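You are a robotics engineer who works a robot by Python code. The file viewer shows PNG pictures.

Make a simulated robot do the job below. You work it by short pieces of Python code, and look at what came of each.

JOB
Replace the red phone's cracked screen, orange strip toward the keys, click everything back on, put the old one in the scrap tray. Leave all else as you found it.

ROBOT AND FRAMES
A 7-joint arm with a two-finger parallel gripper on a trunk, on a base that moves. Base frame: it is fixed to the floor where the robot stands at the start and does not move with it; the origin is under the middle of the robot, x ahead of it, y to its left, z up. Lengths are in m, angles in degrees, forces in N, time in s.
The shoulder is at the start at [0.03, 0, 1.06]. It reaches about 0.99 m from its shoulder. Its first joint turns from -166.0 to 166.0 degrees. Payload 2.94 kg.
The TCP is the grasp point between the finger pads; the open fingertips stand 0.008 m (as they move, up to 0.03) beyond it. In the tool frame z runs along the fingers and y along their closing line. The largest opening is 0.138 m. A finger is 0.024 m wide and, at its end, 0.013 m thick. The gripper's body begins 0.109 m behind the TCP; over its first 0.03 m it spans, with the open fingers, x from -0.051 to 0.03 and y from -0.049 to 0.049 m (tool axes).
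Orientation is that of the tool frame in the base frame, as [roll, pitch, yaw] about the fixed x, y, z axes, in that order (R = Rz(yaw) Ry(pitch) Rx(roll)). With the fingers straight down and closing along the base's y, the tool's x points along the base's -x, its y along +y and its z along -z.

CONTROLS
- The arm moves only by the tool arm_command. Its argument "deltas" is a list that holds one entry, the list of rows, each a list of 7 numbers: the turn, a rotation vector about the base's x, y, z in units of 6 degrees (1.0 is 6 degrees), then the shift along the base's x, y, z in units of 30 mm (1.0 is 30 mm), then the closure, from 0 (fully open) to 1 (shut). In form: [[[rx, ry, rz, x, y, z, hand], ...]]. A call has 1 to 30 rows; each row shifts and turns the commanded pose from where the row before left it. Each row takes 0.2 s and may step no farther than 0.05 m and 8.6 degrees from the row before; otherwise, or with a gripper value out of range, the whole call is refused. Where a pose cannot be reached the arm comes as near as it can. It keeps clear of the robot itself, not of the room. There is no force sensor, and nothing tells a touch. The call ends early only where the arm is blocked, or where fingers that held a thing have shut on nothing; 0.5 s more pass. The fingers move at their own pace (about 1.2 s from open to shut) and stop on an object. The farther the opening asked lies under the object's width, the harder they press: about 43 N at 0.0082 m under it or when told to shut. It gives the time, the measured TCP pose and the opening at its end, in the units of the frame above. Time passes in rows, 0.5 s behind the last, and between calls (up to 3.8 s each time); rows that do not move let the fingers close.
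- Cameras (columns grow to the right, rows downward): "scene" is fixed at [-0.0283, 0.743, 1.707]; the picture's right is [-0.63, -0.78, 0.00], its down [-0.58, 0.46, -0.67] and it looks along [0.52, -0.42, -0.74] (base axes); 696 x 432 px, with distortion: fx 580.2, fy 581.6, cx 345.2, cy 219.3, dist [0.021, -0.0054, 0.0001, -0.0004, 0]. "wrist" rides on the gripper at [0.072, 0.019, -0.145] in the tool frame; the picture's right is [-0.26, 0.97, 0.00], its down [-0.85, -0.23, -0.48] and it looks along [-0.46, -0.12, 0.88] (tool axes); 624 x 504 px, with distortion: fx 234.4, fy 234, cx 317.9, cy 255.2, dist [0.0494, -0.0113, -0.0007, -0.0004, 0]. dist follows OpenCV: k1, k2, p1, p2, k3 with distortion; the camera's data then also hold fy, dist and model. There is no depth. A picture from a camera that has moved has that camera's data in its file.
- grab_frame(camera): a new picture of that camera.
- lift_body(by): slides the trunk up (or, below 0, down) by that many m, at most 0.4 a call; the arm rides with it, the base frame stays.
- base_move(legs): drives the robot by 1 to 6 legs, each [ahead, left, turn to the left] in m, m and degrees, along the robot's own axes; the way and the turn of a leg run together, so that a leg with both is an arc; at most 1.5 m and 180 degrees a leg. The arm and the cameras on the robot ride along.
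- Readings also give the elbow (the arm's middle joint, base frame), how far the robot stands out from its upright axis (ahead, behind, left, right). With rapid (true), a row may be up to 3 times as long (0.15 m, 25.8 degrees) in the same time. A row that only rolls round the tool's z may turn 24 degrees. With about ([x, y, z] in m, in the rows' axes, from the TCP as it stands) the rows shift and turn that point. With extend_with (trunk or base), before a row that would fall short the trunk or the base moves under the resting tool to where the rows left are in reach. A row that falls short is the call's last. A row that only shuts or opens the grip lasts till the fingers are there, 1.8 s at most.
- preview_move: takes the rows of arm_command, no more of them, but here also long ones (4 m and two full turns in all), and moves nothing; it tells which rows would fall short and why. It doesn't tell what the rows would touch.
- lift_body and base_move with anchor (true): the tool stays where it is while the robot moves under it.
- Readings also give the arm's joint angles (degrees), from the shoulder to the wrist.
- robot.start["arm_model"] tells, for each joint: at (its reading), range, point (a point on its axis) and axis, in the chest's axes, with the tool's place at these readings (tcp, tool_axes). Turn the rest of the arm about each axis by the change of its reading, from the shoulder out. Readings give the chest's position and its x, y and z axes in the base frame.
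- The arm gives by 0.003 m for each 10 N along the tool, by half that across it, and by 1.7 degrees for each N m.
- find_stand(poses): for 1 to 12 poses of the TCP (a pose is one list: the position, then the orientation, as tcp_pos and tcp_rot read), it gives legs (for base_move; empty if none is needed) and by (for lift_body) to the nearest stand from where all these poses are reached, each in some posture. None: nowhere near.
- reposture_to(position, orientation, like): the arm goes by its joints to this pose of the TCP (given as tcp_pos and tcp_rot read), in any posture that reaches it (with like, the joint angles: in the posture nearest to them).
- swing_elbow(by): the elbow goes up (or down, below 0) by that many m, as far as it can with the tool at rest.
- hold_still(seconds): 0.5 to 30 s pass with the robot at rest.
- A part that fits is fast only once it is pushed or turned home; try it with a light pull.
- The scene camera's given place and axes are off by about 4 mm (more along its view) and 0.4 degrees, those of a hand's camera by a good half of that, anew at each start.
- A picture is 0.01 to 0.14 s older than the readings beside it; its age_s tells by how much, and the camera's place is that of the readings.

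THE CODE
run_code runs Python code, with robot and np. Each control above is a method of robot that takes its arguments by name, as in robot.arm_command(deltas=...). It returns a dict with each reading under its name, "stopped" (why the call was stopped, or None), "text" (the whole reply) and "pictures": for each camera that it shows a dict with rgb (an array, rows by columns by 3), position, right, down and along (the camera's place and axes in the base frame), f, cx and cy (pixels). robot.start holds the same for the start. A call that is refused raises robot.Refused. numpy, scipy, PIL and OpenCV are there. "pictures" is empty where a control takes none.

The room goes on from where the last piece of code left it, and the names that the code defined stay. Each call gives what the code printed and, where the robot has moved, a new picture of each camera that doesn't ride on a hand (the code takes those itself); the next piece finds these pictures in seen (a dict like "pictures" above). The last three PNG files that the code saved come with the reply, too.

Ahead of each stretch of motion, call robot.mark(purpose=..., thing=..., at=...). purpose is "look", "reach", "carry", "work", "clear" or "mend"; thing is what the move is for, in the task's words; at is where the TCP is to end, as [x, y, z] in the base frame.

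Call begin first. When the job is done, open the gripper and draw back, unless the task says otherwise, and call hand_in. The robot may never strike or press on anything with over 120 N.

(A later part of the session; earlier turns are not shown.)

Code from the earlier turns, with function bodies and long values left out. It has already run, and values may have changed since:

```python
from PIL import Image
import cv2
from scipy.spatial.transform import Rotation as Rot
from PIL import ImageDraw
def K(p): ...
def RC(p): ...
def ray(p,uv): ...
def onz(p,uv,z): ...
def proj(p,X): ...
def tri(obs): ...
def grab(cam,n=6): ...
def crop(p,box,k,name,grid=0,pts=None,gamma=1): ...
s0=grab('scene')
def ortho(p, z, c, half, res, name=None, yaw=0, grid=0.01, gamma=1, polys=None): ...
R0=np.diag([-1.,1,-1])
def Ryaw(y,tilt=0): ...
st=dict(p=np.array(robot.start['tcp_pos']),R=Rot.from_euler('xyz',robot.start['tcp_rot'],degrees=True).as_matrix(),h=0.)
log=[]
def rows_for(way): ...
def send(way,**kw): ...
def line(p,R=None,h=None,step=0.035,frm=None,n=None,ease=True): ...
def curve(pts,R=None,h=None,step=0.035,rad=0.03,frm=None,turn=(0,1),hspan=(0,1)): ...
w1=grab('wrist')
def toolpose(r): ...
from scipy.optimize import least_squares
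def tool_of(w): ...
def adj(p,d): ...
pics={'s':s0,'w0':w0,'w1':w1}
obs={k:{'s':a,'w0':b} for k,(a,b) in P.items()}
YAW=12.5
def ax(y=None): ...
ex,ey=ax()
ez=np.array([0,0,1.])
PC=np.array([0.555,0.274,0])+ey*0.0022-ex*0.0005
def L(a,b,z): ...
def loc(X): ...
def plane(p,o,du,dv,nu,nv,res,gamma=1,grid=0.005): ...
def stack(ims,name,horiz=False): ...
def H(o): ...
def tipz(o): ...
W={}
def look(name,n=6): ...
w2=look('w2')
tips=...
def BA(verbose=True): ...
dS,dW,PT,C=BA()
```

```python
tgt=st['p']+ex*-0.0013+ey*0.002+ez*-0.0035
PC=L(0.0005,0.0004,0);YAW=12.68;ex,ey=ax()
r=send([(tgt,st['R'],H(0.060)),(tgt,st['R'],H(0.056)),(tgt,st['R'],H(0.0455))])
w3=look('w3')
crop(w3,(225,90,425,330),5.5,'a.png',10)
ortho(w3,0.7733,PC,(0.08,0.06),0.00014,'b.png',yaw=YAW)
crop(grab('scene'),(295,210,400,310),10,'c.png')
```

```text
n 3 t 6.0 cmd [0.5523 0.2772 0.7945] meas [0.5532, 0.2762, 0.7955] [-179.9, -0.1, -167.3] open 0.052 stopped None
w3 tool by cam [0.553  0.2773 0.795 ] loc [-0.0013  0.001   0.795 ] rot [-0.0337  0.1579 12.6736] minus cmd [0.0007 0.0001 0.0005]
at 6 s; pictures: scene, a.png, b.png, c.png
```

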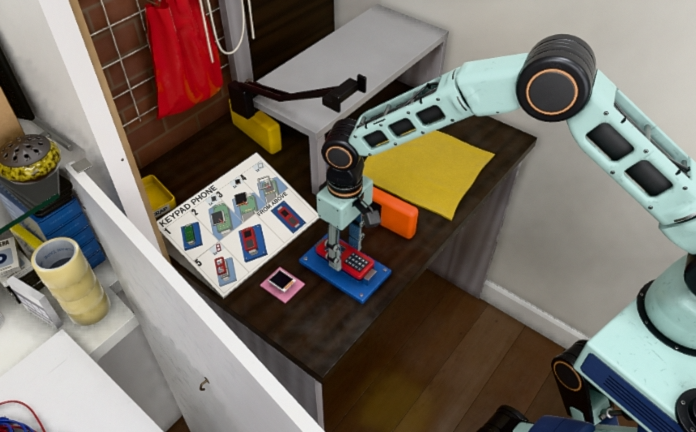

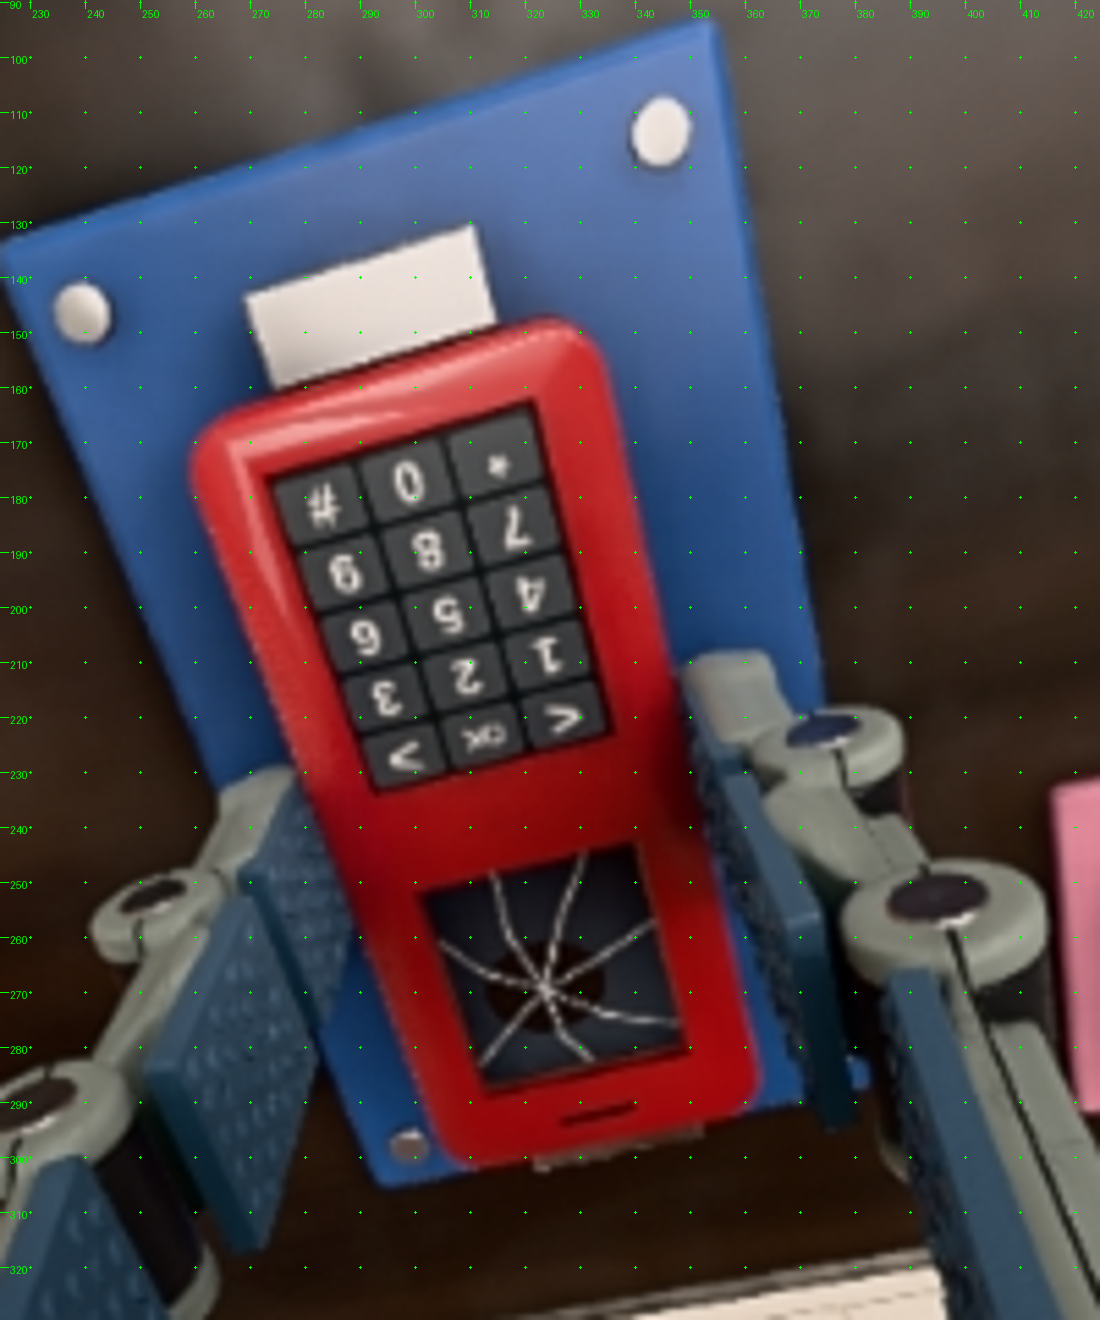

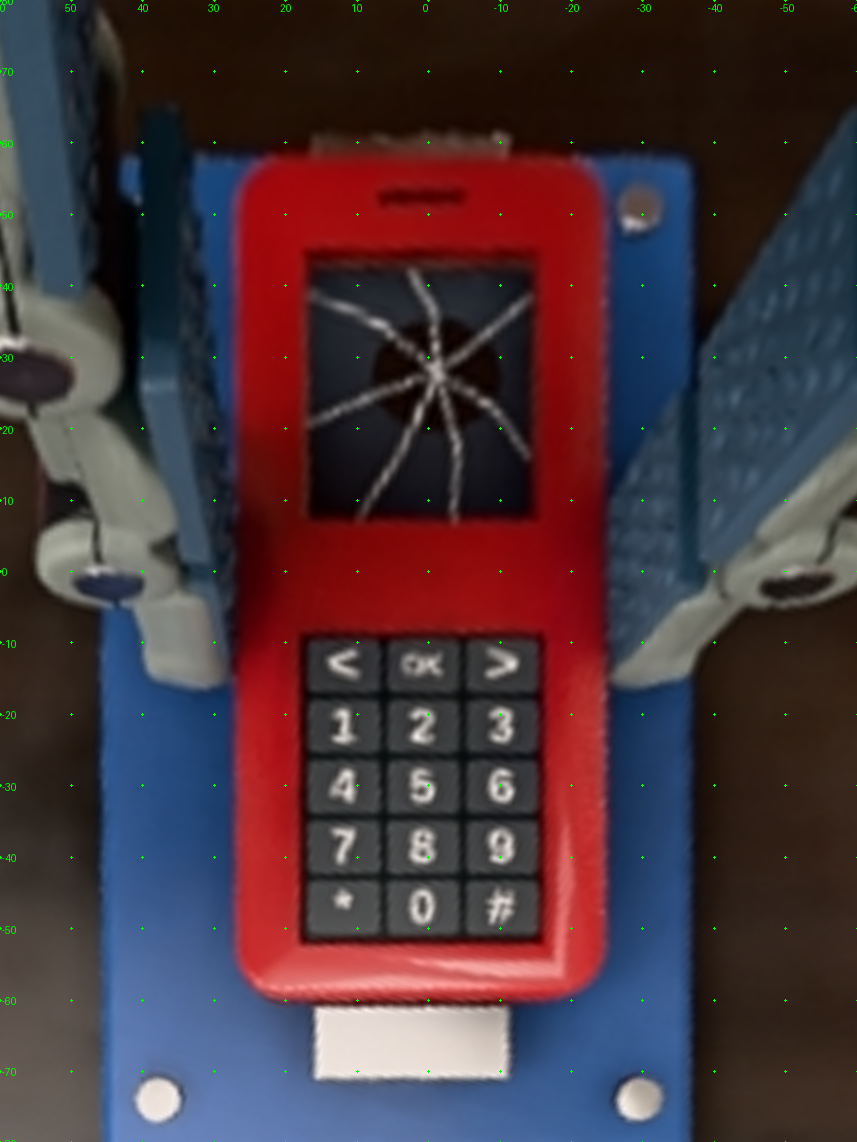

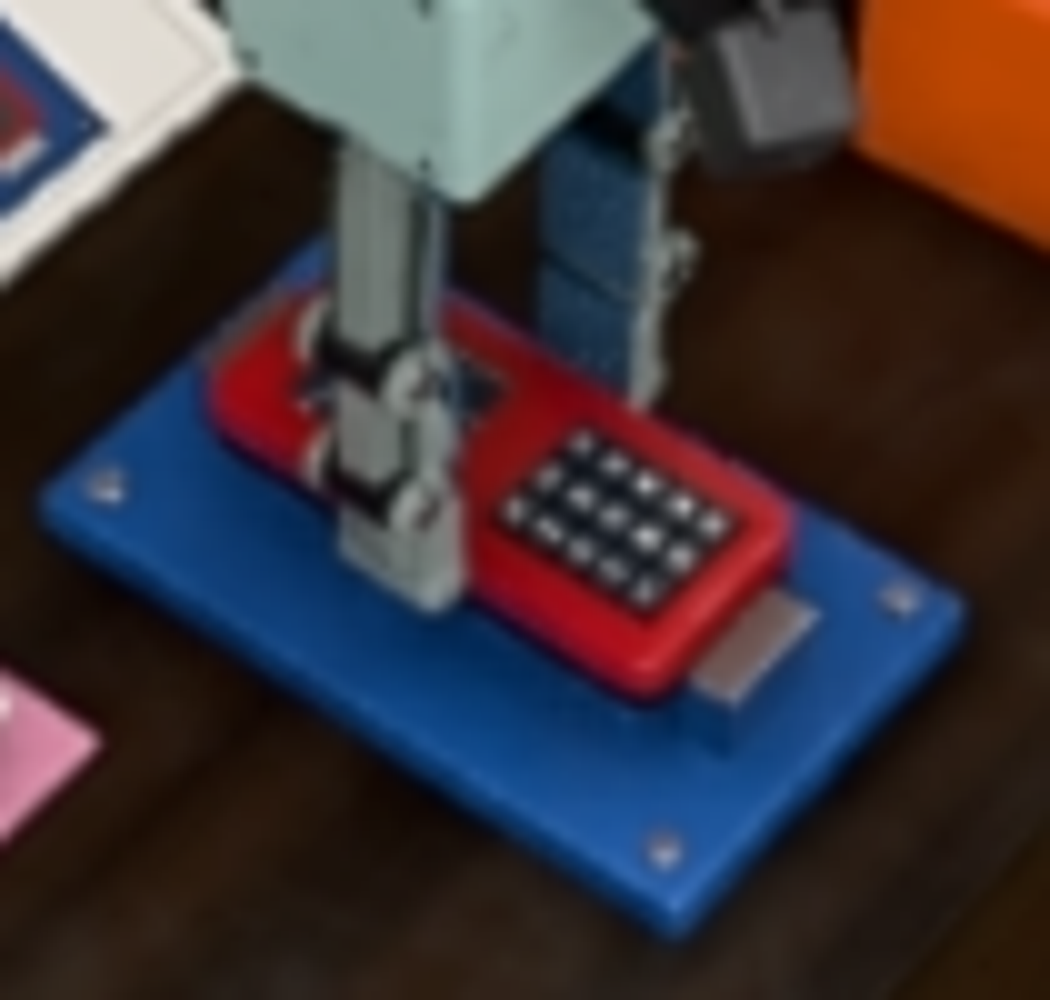

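```python
cover_cmd=st['p'].copy()
robot.mark(purpose='work',thing="red phone's cover",at=list(cover_cmd+ez*0.018))
r=send(line(cover_cmd+ez*0.018,n=7,ease=False))
w4=look('w4')
crop(w4,(225,90,425,330),5.5,'a.png',10)
s4=grab('scene');crop(s4,(295,210,400,310),10,'c.png')
```

```text
n 7 t 7.7 cmd [0.5523 0.2772 0.8125] meas [0.5525, 0.2772, 0.8111] [-179.9, 0.0, -167.3] open 0.052 stopped None
w4 tool by cam [0.5526 0.2771 0.8118] loc [-0.0017  0.001   0.8118] rot [-0.072   0.1227 12.6878] minus cmd [ 0.0003 -0.0001 -0.0007]
at 8 s; pictures: scene, a.png, c.png
```

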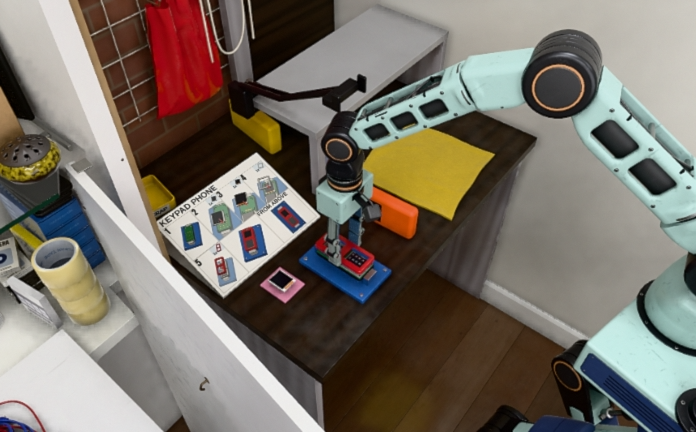

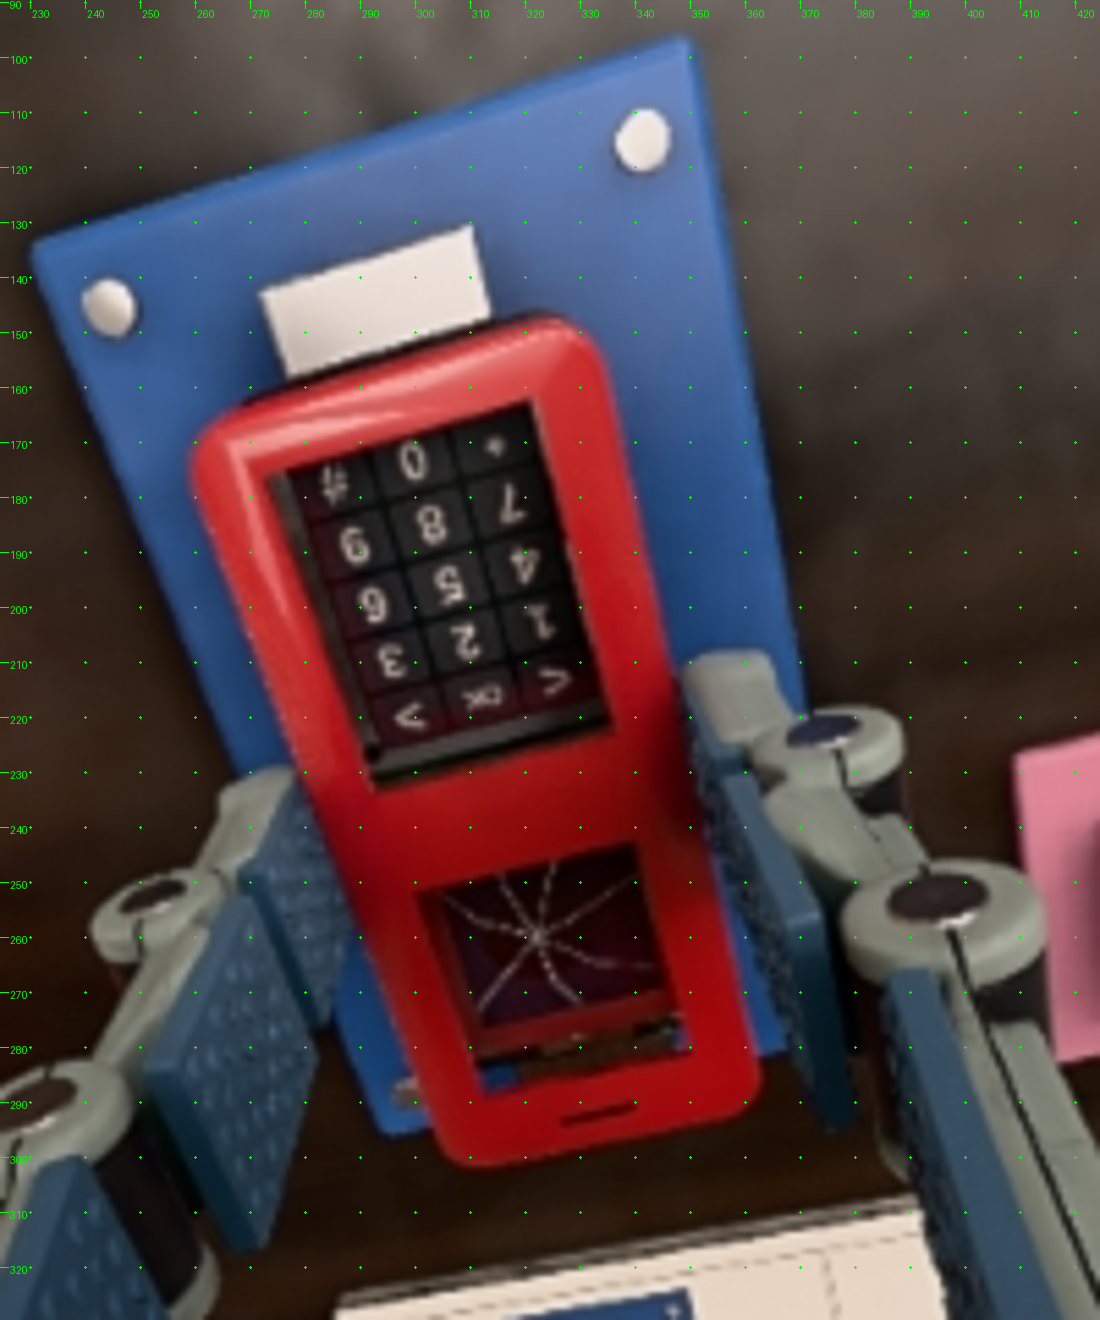

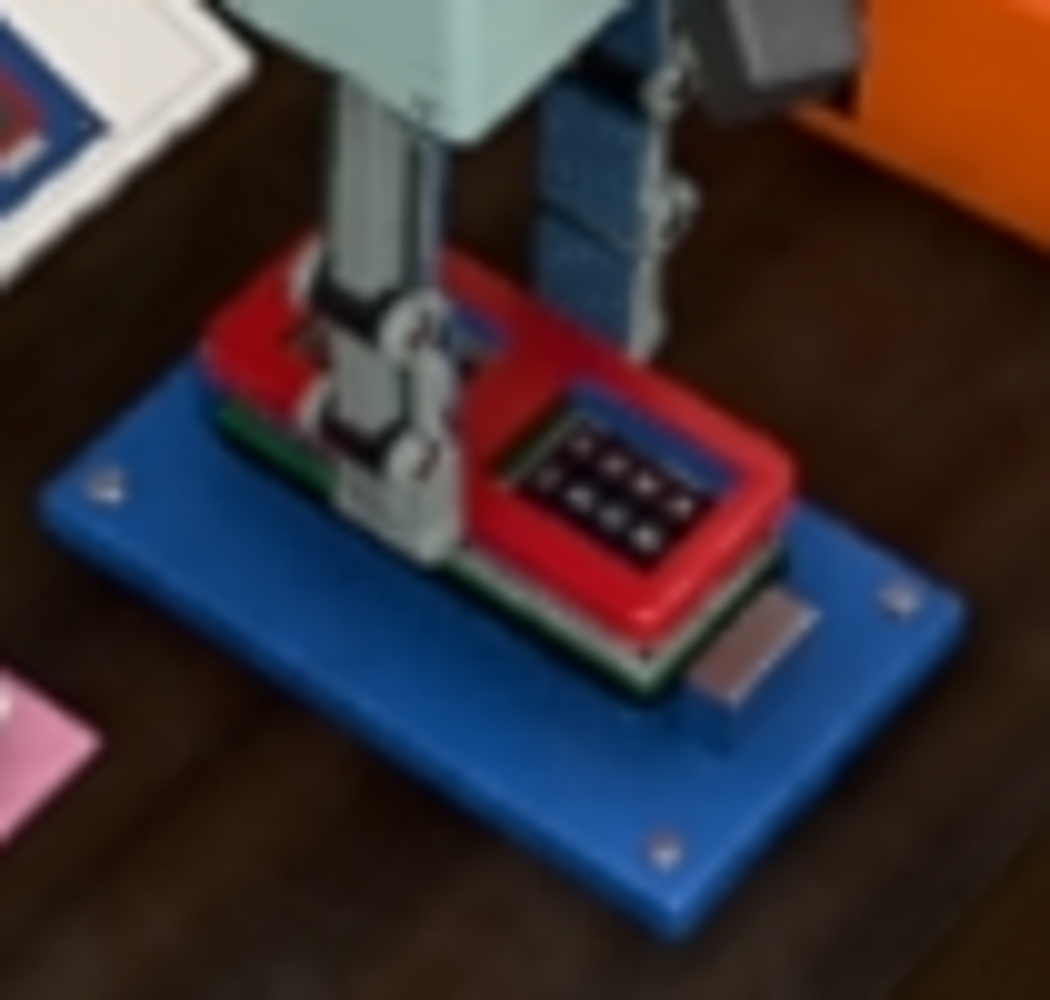

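```python
S=adj(s0,dS)
for z in (0.729,0.731,0.733):
    print(z,loc(onz(S,(323,379),z)),loc(onz(C['w1'],(537,3),z)),loc(onz(C['w1'],(506,255),z)))
cover_park=cover_cmd+ex*-0.035+ey*0.170;cover_park[2]=0.7630
robot.mark(purpose='carry',thing="red phone's cover",at=list(cover_park))
way=curve([cover_cmd+ez*0.04,[*cover_park[:2],0.83],cover_park+ez*0.008],step=0.035,rad=0.04)
way+=line(cover_park,frm=way[-1],n=3,ease=False)
r=send(way)
w5=look('w5')
crop(w5,(0,0,624,504),2.2,'a.png')
s5=grab('scene');crop(s5,(255,215,400,375),8,'c.png',10)
crop(w5,(20,150,220,370),6,'b.png',10)
```

```text
0.729 [-0.1269  0.2216  0.729 ] [-0.1096  0.2202  0.729 ] [0.1425 0.221  0.729 ]
0.731 [-0.1276  0.2224  0.731 ] [-0.1094  0.2188  0.731 ] [0.141  0.2196 0.731 ]
0.733 [-0.1283  0.2231  0.733 ] [-0.1091  0.2174  0.733 ] [0.1394 0.2182 0.733 ]
n 13 t 10.6 cmd [0.4809 0.4354 0.763 ] meas [0.4822, 0.4355, 0.7633] [179.9, 0.3, -167.3] open 0.052 stopped None
w5 tool by cam [0.4819 0.4361 0.7636] loc [-0.0357  0.1716  0.7636] rot [ 0.0113 -0.1809 12.7894] minus cmd [0.001  0.0007 0.0006]
at 11 s; pictures: scene, a.png, c.png, b.png
```

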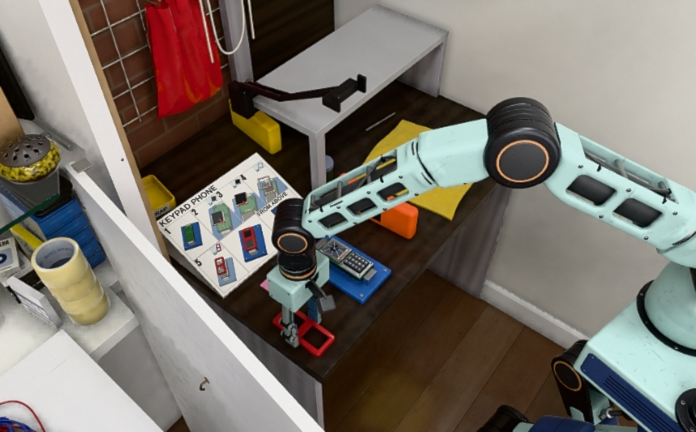

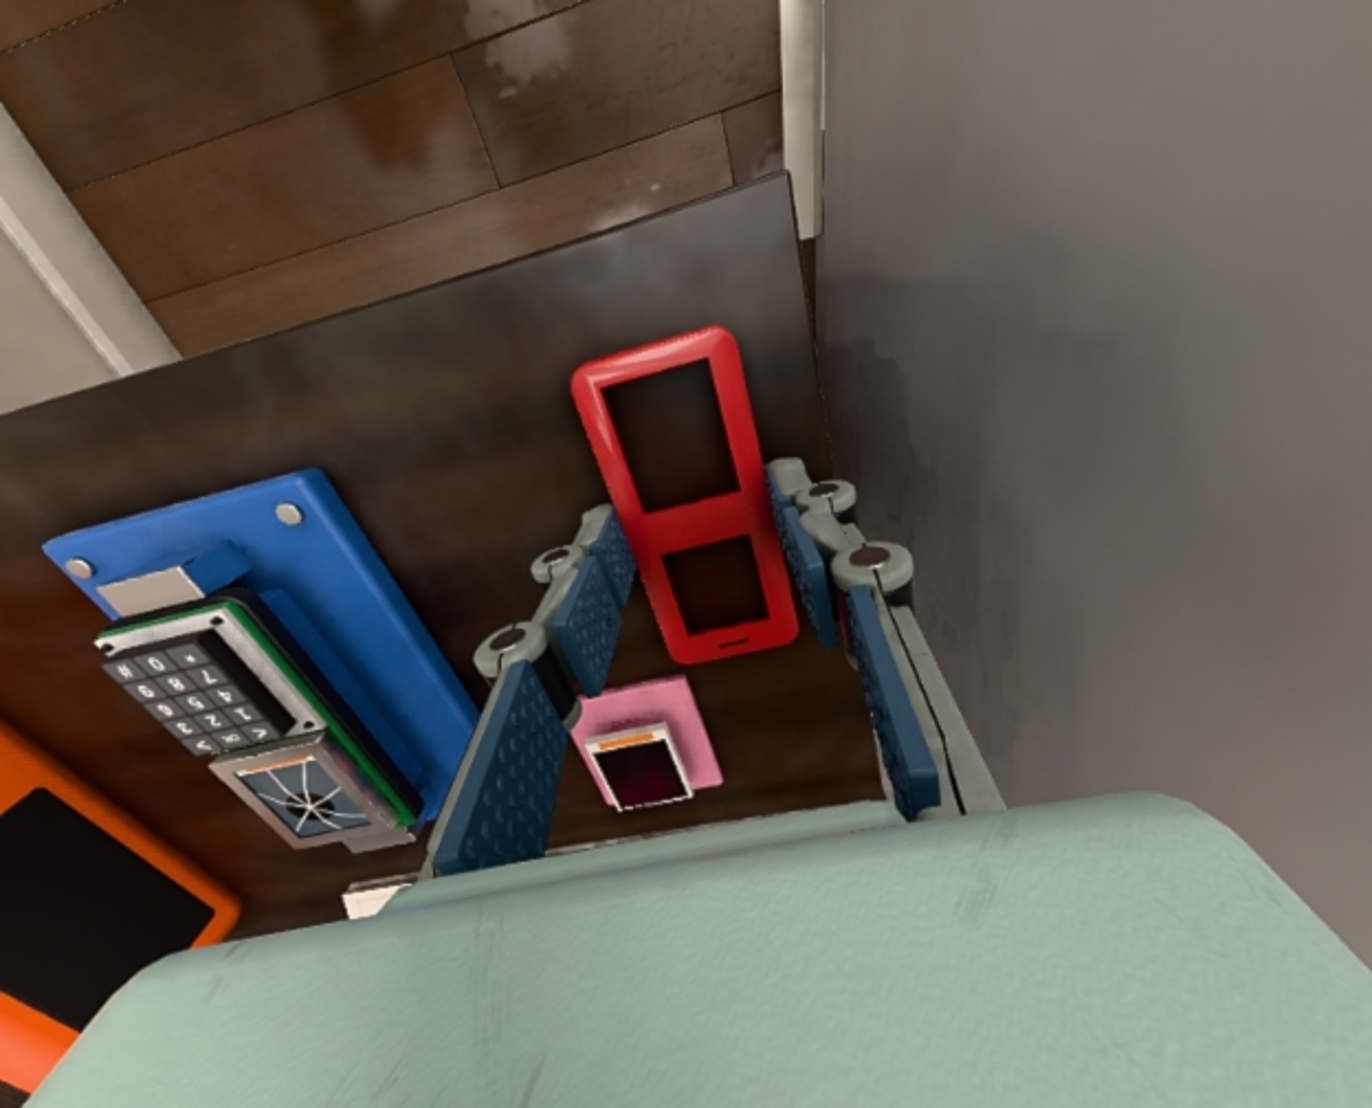

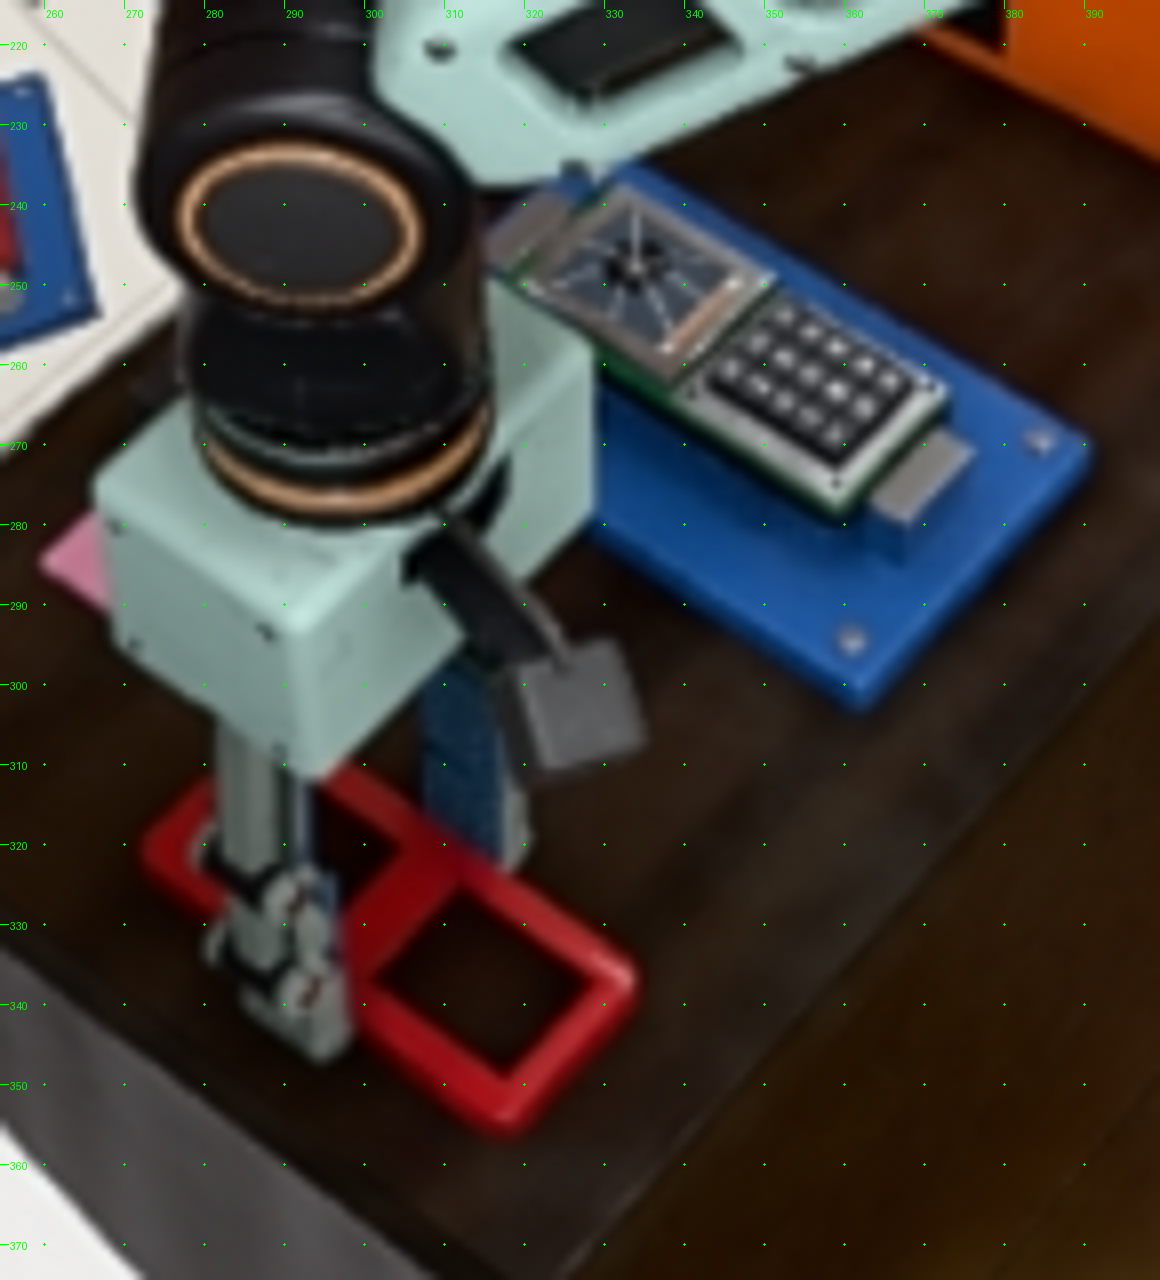

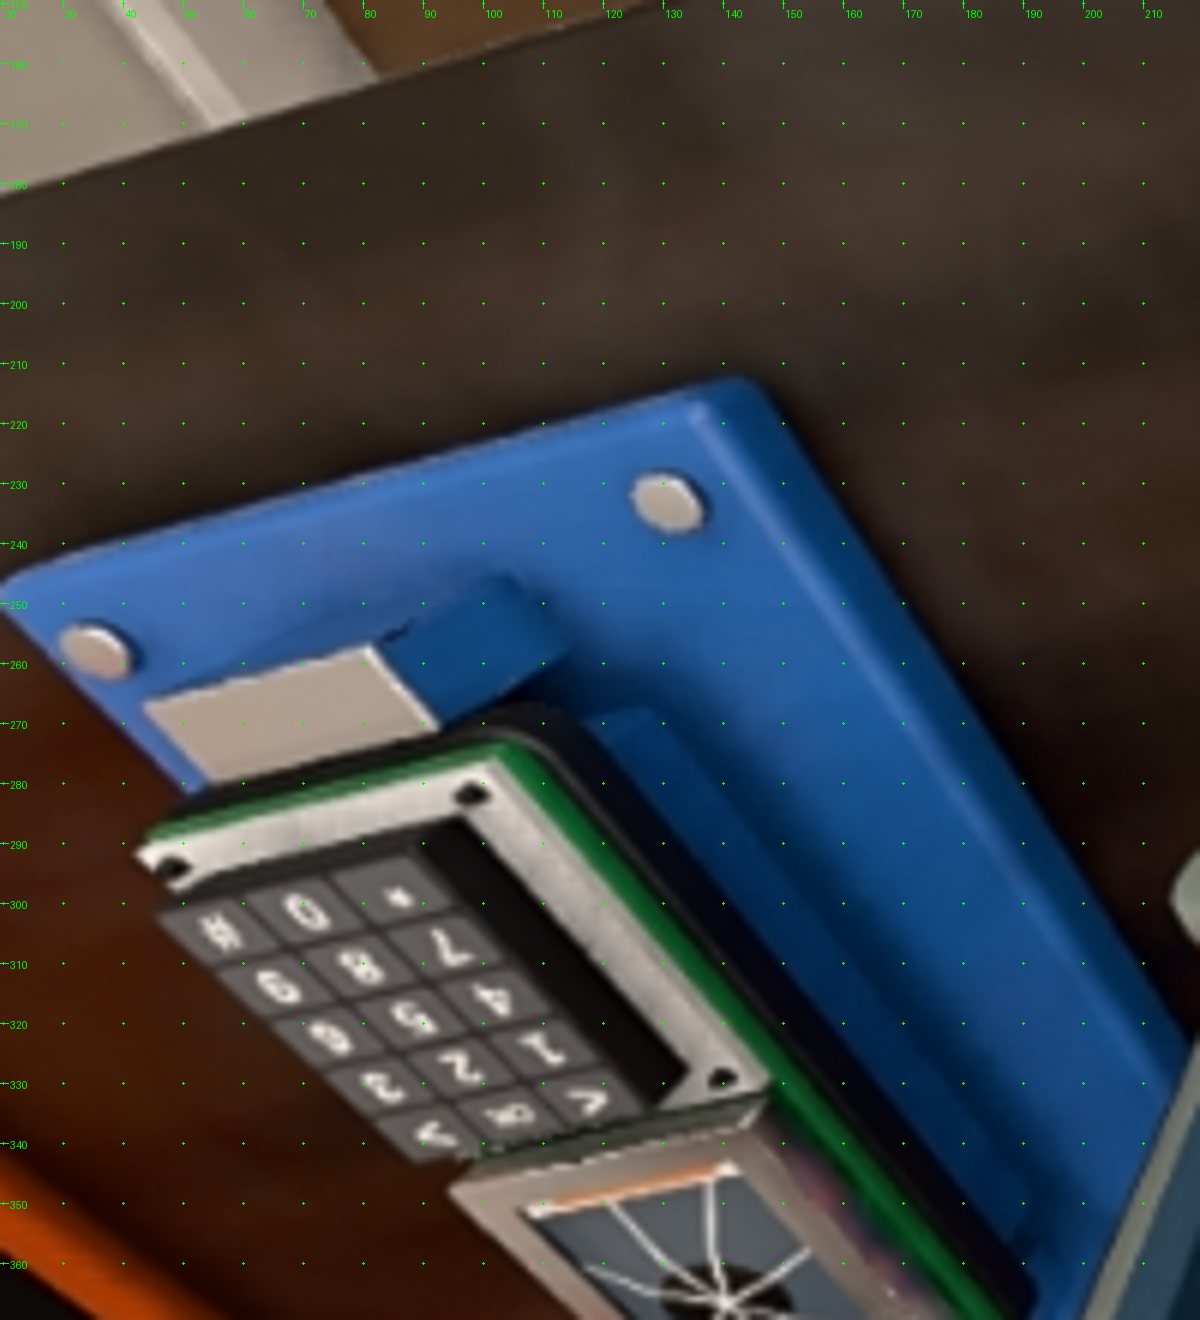

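```python
crop(w5,(250,298,340,378),13,'a.png',5)
crop(w5,(85,315,205,395),11,'b.png',5,gamma=.8)
crop(w5,(335,65,385,115),10,'c.png',5,gamma=.7);a=Image.open('c.png').copy()
crop(s0,(300,355,350,405),10,'c.png',5,gamma=.6);stack([a,Image.open('c.png').copy()],'c.png',True)
```

```text
at 11 s; pictures: a.png, b.png, c.png
```

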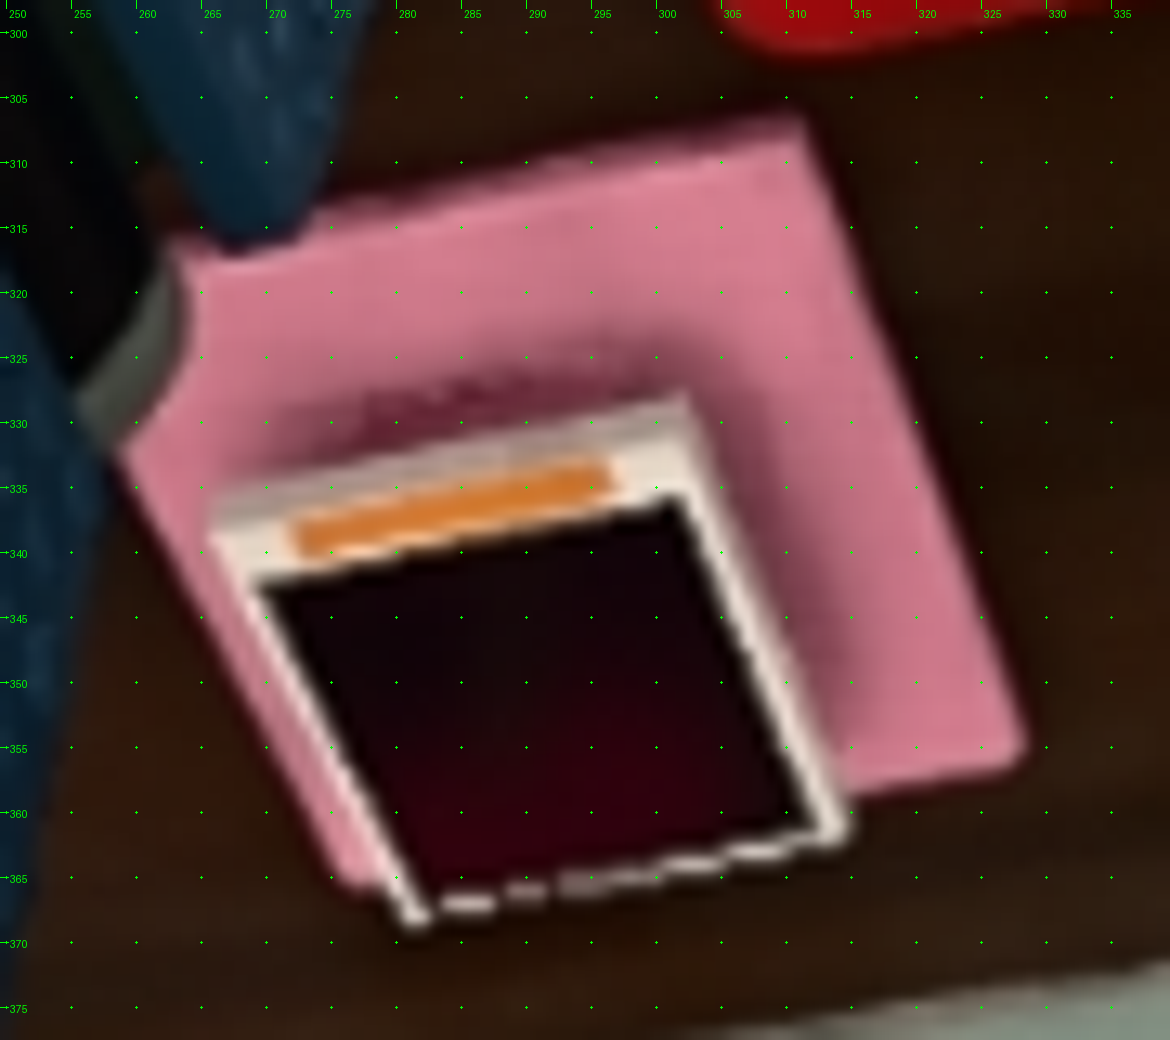

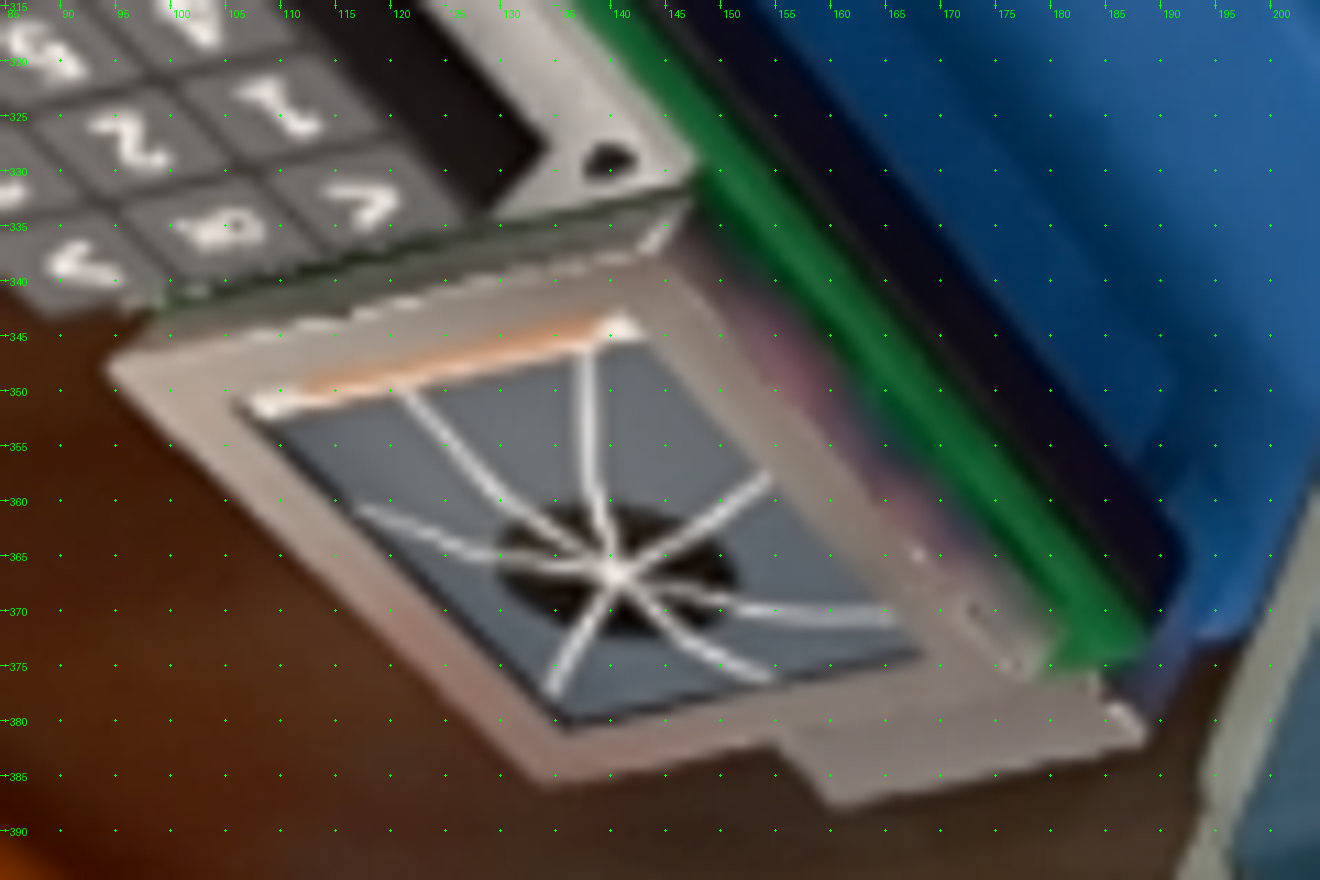

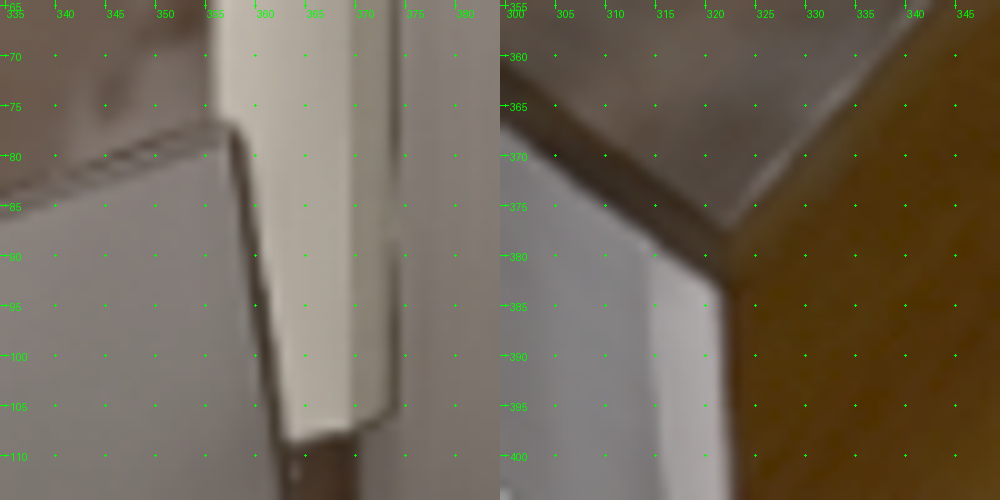

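```python
pics['w5']=W['w5']['w'];pics['w3']=W['w3']['w'];pics['w4']=W['w4']['w']
for k,v in {'screwNL':(130.8,233.2),'screwNR':(35.5,258),'crack':(140.6,366.6),'keyNL':(85.8,298.8),'keyNR':(56.2,304.8),'clampNL':(81.3,256.7),'clampNR':(42.8,267),'pinkNL':(311.7,308.4),'pinkFR':(275.8,366),'scrNL':(303,331),'scrNR':(265.2,338.6),'scrFR':(281,369),'scrFL':(315,362.2)}.items(): obs[k]['w5']=v
for k,v in {'screwNL':(344.7,113.4),'screwNR':(239.5,146.6),'crack':(323.5,269.3),'keyNL':(315.1,174),'keyNR':(283.1,181.4),'clampNL':(310.5,130),'clampNR':(268.6,143.5),'winNR':(300,251.6),'winNL':(340,242.5),'kwNR':(272.6,176.2),'kwNL':(321.8,162),'kwFR':(292.3,234.3),'kwFL':(336,223),'screwFR':(298.6,298),'pinkNR':(415.5,232.7)}.items(): obs[k]['w3']=v
for k,v in {'screwNL':(341.3,115),'screwNR':(244.3,145.5),'crack':(322.1,260),'keyNL':(314.5,170.7),'keyNR':(285.2,177.6),'clampNL':(310.1,130.2),'clampNR':(271.4,142.7),'pinkNR':(408.6,227)}.items(): obs[k]['w4']=v
obs['tab']={'w5':(357.4,79),'s':(322,377.8)}
dS,dW,PT,C=BA();S=adj(s0,dS)
S5=adj(s5,dS)
for k,a,b in [('frNL',(143.5,337.3),(338,262.5)),('frNR',(93.8,347.5),(351.8,249)),('frFR',(134,386.5),(332.5,237.3)),('frFL',(176.5,377),(319,249.5))]:
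    X,e=tri([(C['w5'],a),(S5,b)]);print(k,loc(X),e,loc(onz(C['w5'],a,.7705)))
```

```text
cost 55.88675996291964 326 scene [ 0.0005  0.0003  0.0005 -0.0039 -0.0015 -0.0022] wrist [ 0.0011 -0.0009  0.003   0.0003  0.0018 -0.0012] tz {0.0637: np.float64(0.027782798919311368), 0.0764: np.float64(0.026547144847622006), 0.1381: np.float64(0.007741055809705304)} 0.011988852698810974 0.00019369008700879622
w0 tool loc [-0.2071 -0.2712  1.0043] [-0.0251  0.0872 -0.0659]
w1 tool loc [-0.0046 -0.0023  0.8723] [ 0.0905  0.0106 12.1449]
w2 tool loc [ 0.001  -0.0017  0.7982] [-0.0628  0.1708 12.6055]
w5 tool loc [-0.0358  0.1711  0.7634] [ 0.0014 -0.1725 12.7802]
w3 tool loc [-0.0011  0.0006  0.7953] [-0.0718  0.1675 12.7113]
w4 tool loc [-0.0013  0.0014  0.8116] [-0.0281  0.0989 12.7189]
screwNL [-0.0745  0.0405  0.7425]
screwNR [-0.0743 -0.0397  0.7424]
crack [ 0.0301 -0.0023  0.7697]
pinkNL [0.0372 0.1461 0.7334]
pinkNR [0.0358 0.0857 0.7332]
pinkFR [0.1071 0.0853 0.7333]
scrNL [0.0499 0.1344 0.7476]
scrNR [0.0494 0.0977 0.7477]
scrFR [0.0948 0.0977 0.7478]
scrFL [0.0946 0.1339 0.7477]
keyNL [-0.046   0.0116  0.7744]
keyNR [-0.0469 -0.0105  0.7743]
keyFR [-0.013  -0.0108  0.7743]
keyFL [-0.013   0.0114  0.7744]
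clampNL [-0.0711  0.0152  0.7607]
clampNR [-0.0708 -0.0144  0.7609]
screwFL [0.0739 0.0407 0.7424]
winNR [ 0.0076 -0.0154  0.7731]
winNL [0.0076 0.0166 0.7732]
kwNR [-0.0518 -0.0163  0.7733]
kwNL [-0.0518  0.0175  0.7732]
kwFR [-0.0084 -0.0167  0.7733]
kwFL [-0.0086  0.0172  0.7732]
screwFR [ 0.074  -0.0398  0.7424]
tab [-0.1239  0.2204  0.7262]
frNL [-0.0029  0.025   0.7735] [array([-0., -0.]), array([-0., -0.])] [-0.0005  0.0212  0.7705]
frNR [-0.001  -0.0225  0.7699] [array([-0.2, -0.2]), array([-0.1, -0. ])] [-0.0012 -0.0216  0.7705]
frFR [ 0.0498 -0.0209  0.7715] [array([-0.3, -0.2]), array([-0.1, -0. ])] [ 0.0512 -0.0223  0.7705]
frFL [0.0498 0.0214 0.7713] [array([1. , 0.3]), array([ 0.4, -0. ])] [0.0501 0.0198 0.7705]
at 11 s; pictures: none, as the robot has not moved
```

```python
cover_park=st['p']-ez*0.0015
r=send([(cover_park,st['R'],st['h'])]);w6=look('w6',3)
robot.mark(purpose='clear',thing="red phone's cover",at=list(cover_park))
r=send([(cover_park,st['R'],H(0.062))]);w7=look('w7',3)
def diffimg(a,b,box,k,name):
    x=np.stack([a['rgb'].mean(2),b['rgb'].mean(2),b['rgb'].mean(2)],-1).astype(np.uint8);crop(x,box,k,name,gamma=.7)
diffimg(w6,w7,(240,130,400,320),5,'c.png')
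robot.mark(purpose='reach',thing="metal frame over the screen",at=list(L(.025,0,.7962)))
r=send(curve([[*cover_park[:2],0.835],L(.025,0,.84),L(.025,0,.806)],h=H(0.055),step=0.04,rad=0.04,hspan=(.3,.7)))
w8=look('w8')
crop(w8,(225,70,425,310),5.5,'a.png',10)
ortho(w8,0.771,PC,(0.08,0.06),0.00013,'b.png',yaw=YAW)
```

```text
n 1 t 11.0 cmd [0.4809 0.4354 0.7615] meas [0.4815, 0.4349, 0.7617] [180.0, 0.2, -167.3] open 0.052 stopped None
w6 tool by cam [0.4805 0.4351 0.7621] loc [-0.0373  0.171   0.7621] rot [-0.0002 -0.1054 12.7022] minus cmd [-0.0003 -0.0002  0.0006]
n 1 t 11.5 cmd [0.4809 0.4354 0.7615] meas [0.4815, 0.4349, 0.7615] [180.0, 0.2, -167.3] open 0.0621 stopped None
w7 tool by cam [0.4805 0.4352 0.762 ] loc [-0.0373  0.171   0.762 ] rot [-0.0169 -0.0603 12.7019] minus cmd [-0.0004 -0.0002  0.0005]
n 10 t 14.0 cmd [0.5788 0.282  0.806 ] meas [0.5777, 0.28, 0.8053] [-180.0, 0.0, -167.1] open 0.0555 stopped None
w8 tool by cam [0.5786 0.2821 0.806 ] loc [0.0248 0.0001 0.806 ] rot [ 0.0447 -0.0095 12.922 ] minus cmd [-0.0003  0.0001 -0.    ]
at 14 s; pictures: scene, c.png, a.png, b.png
```

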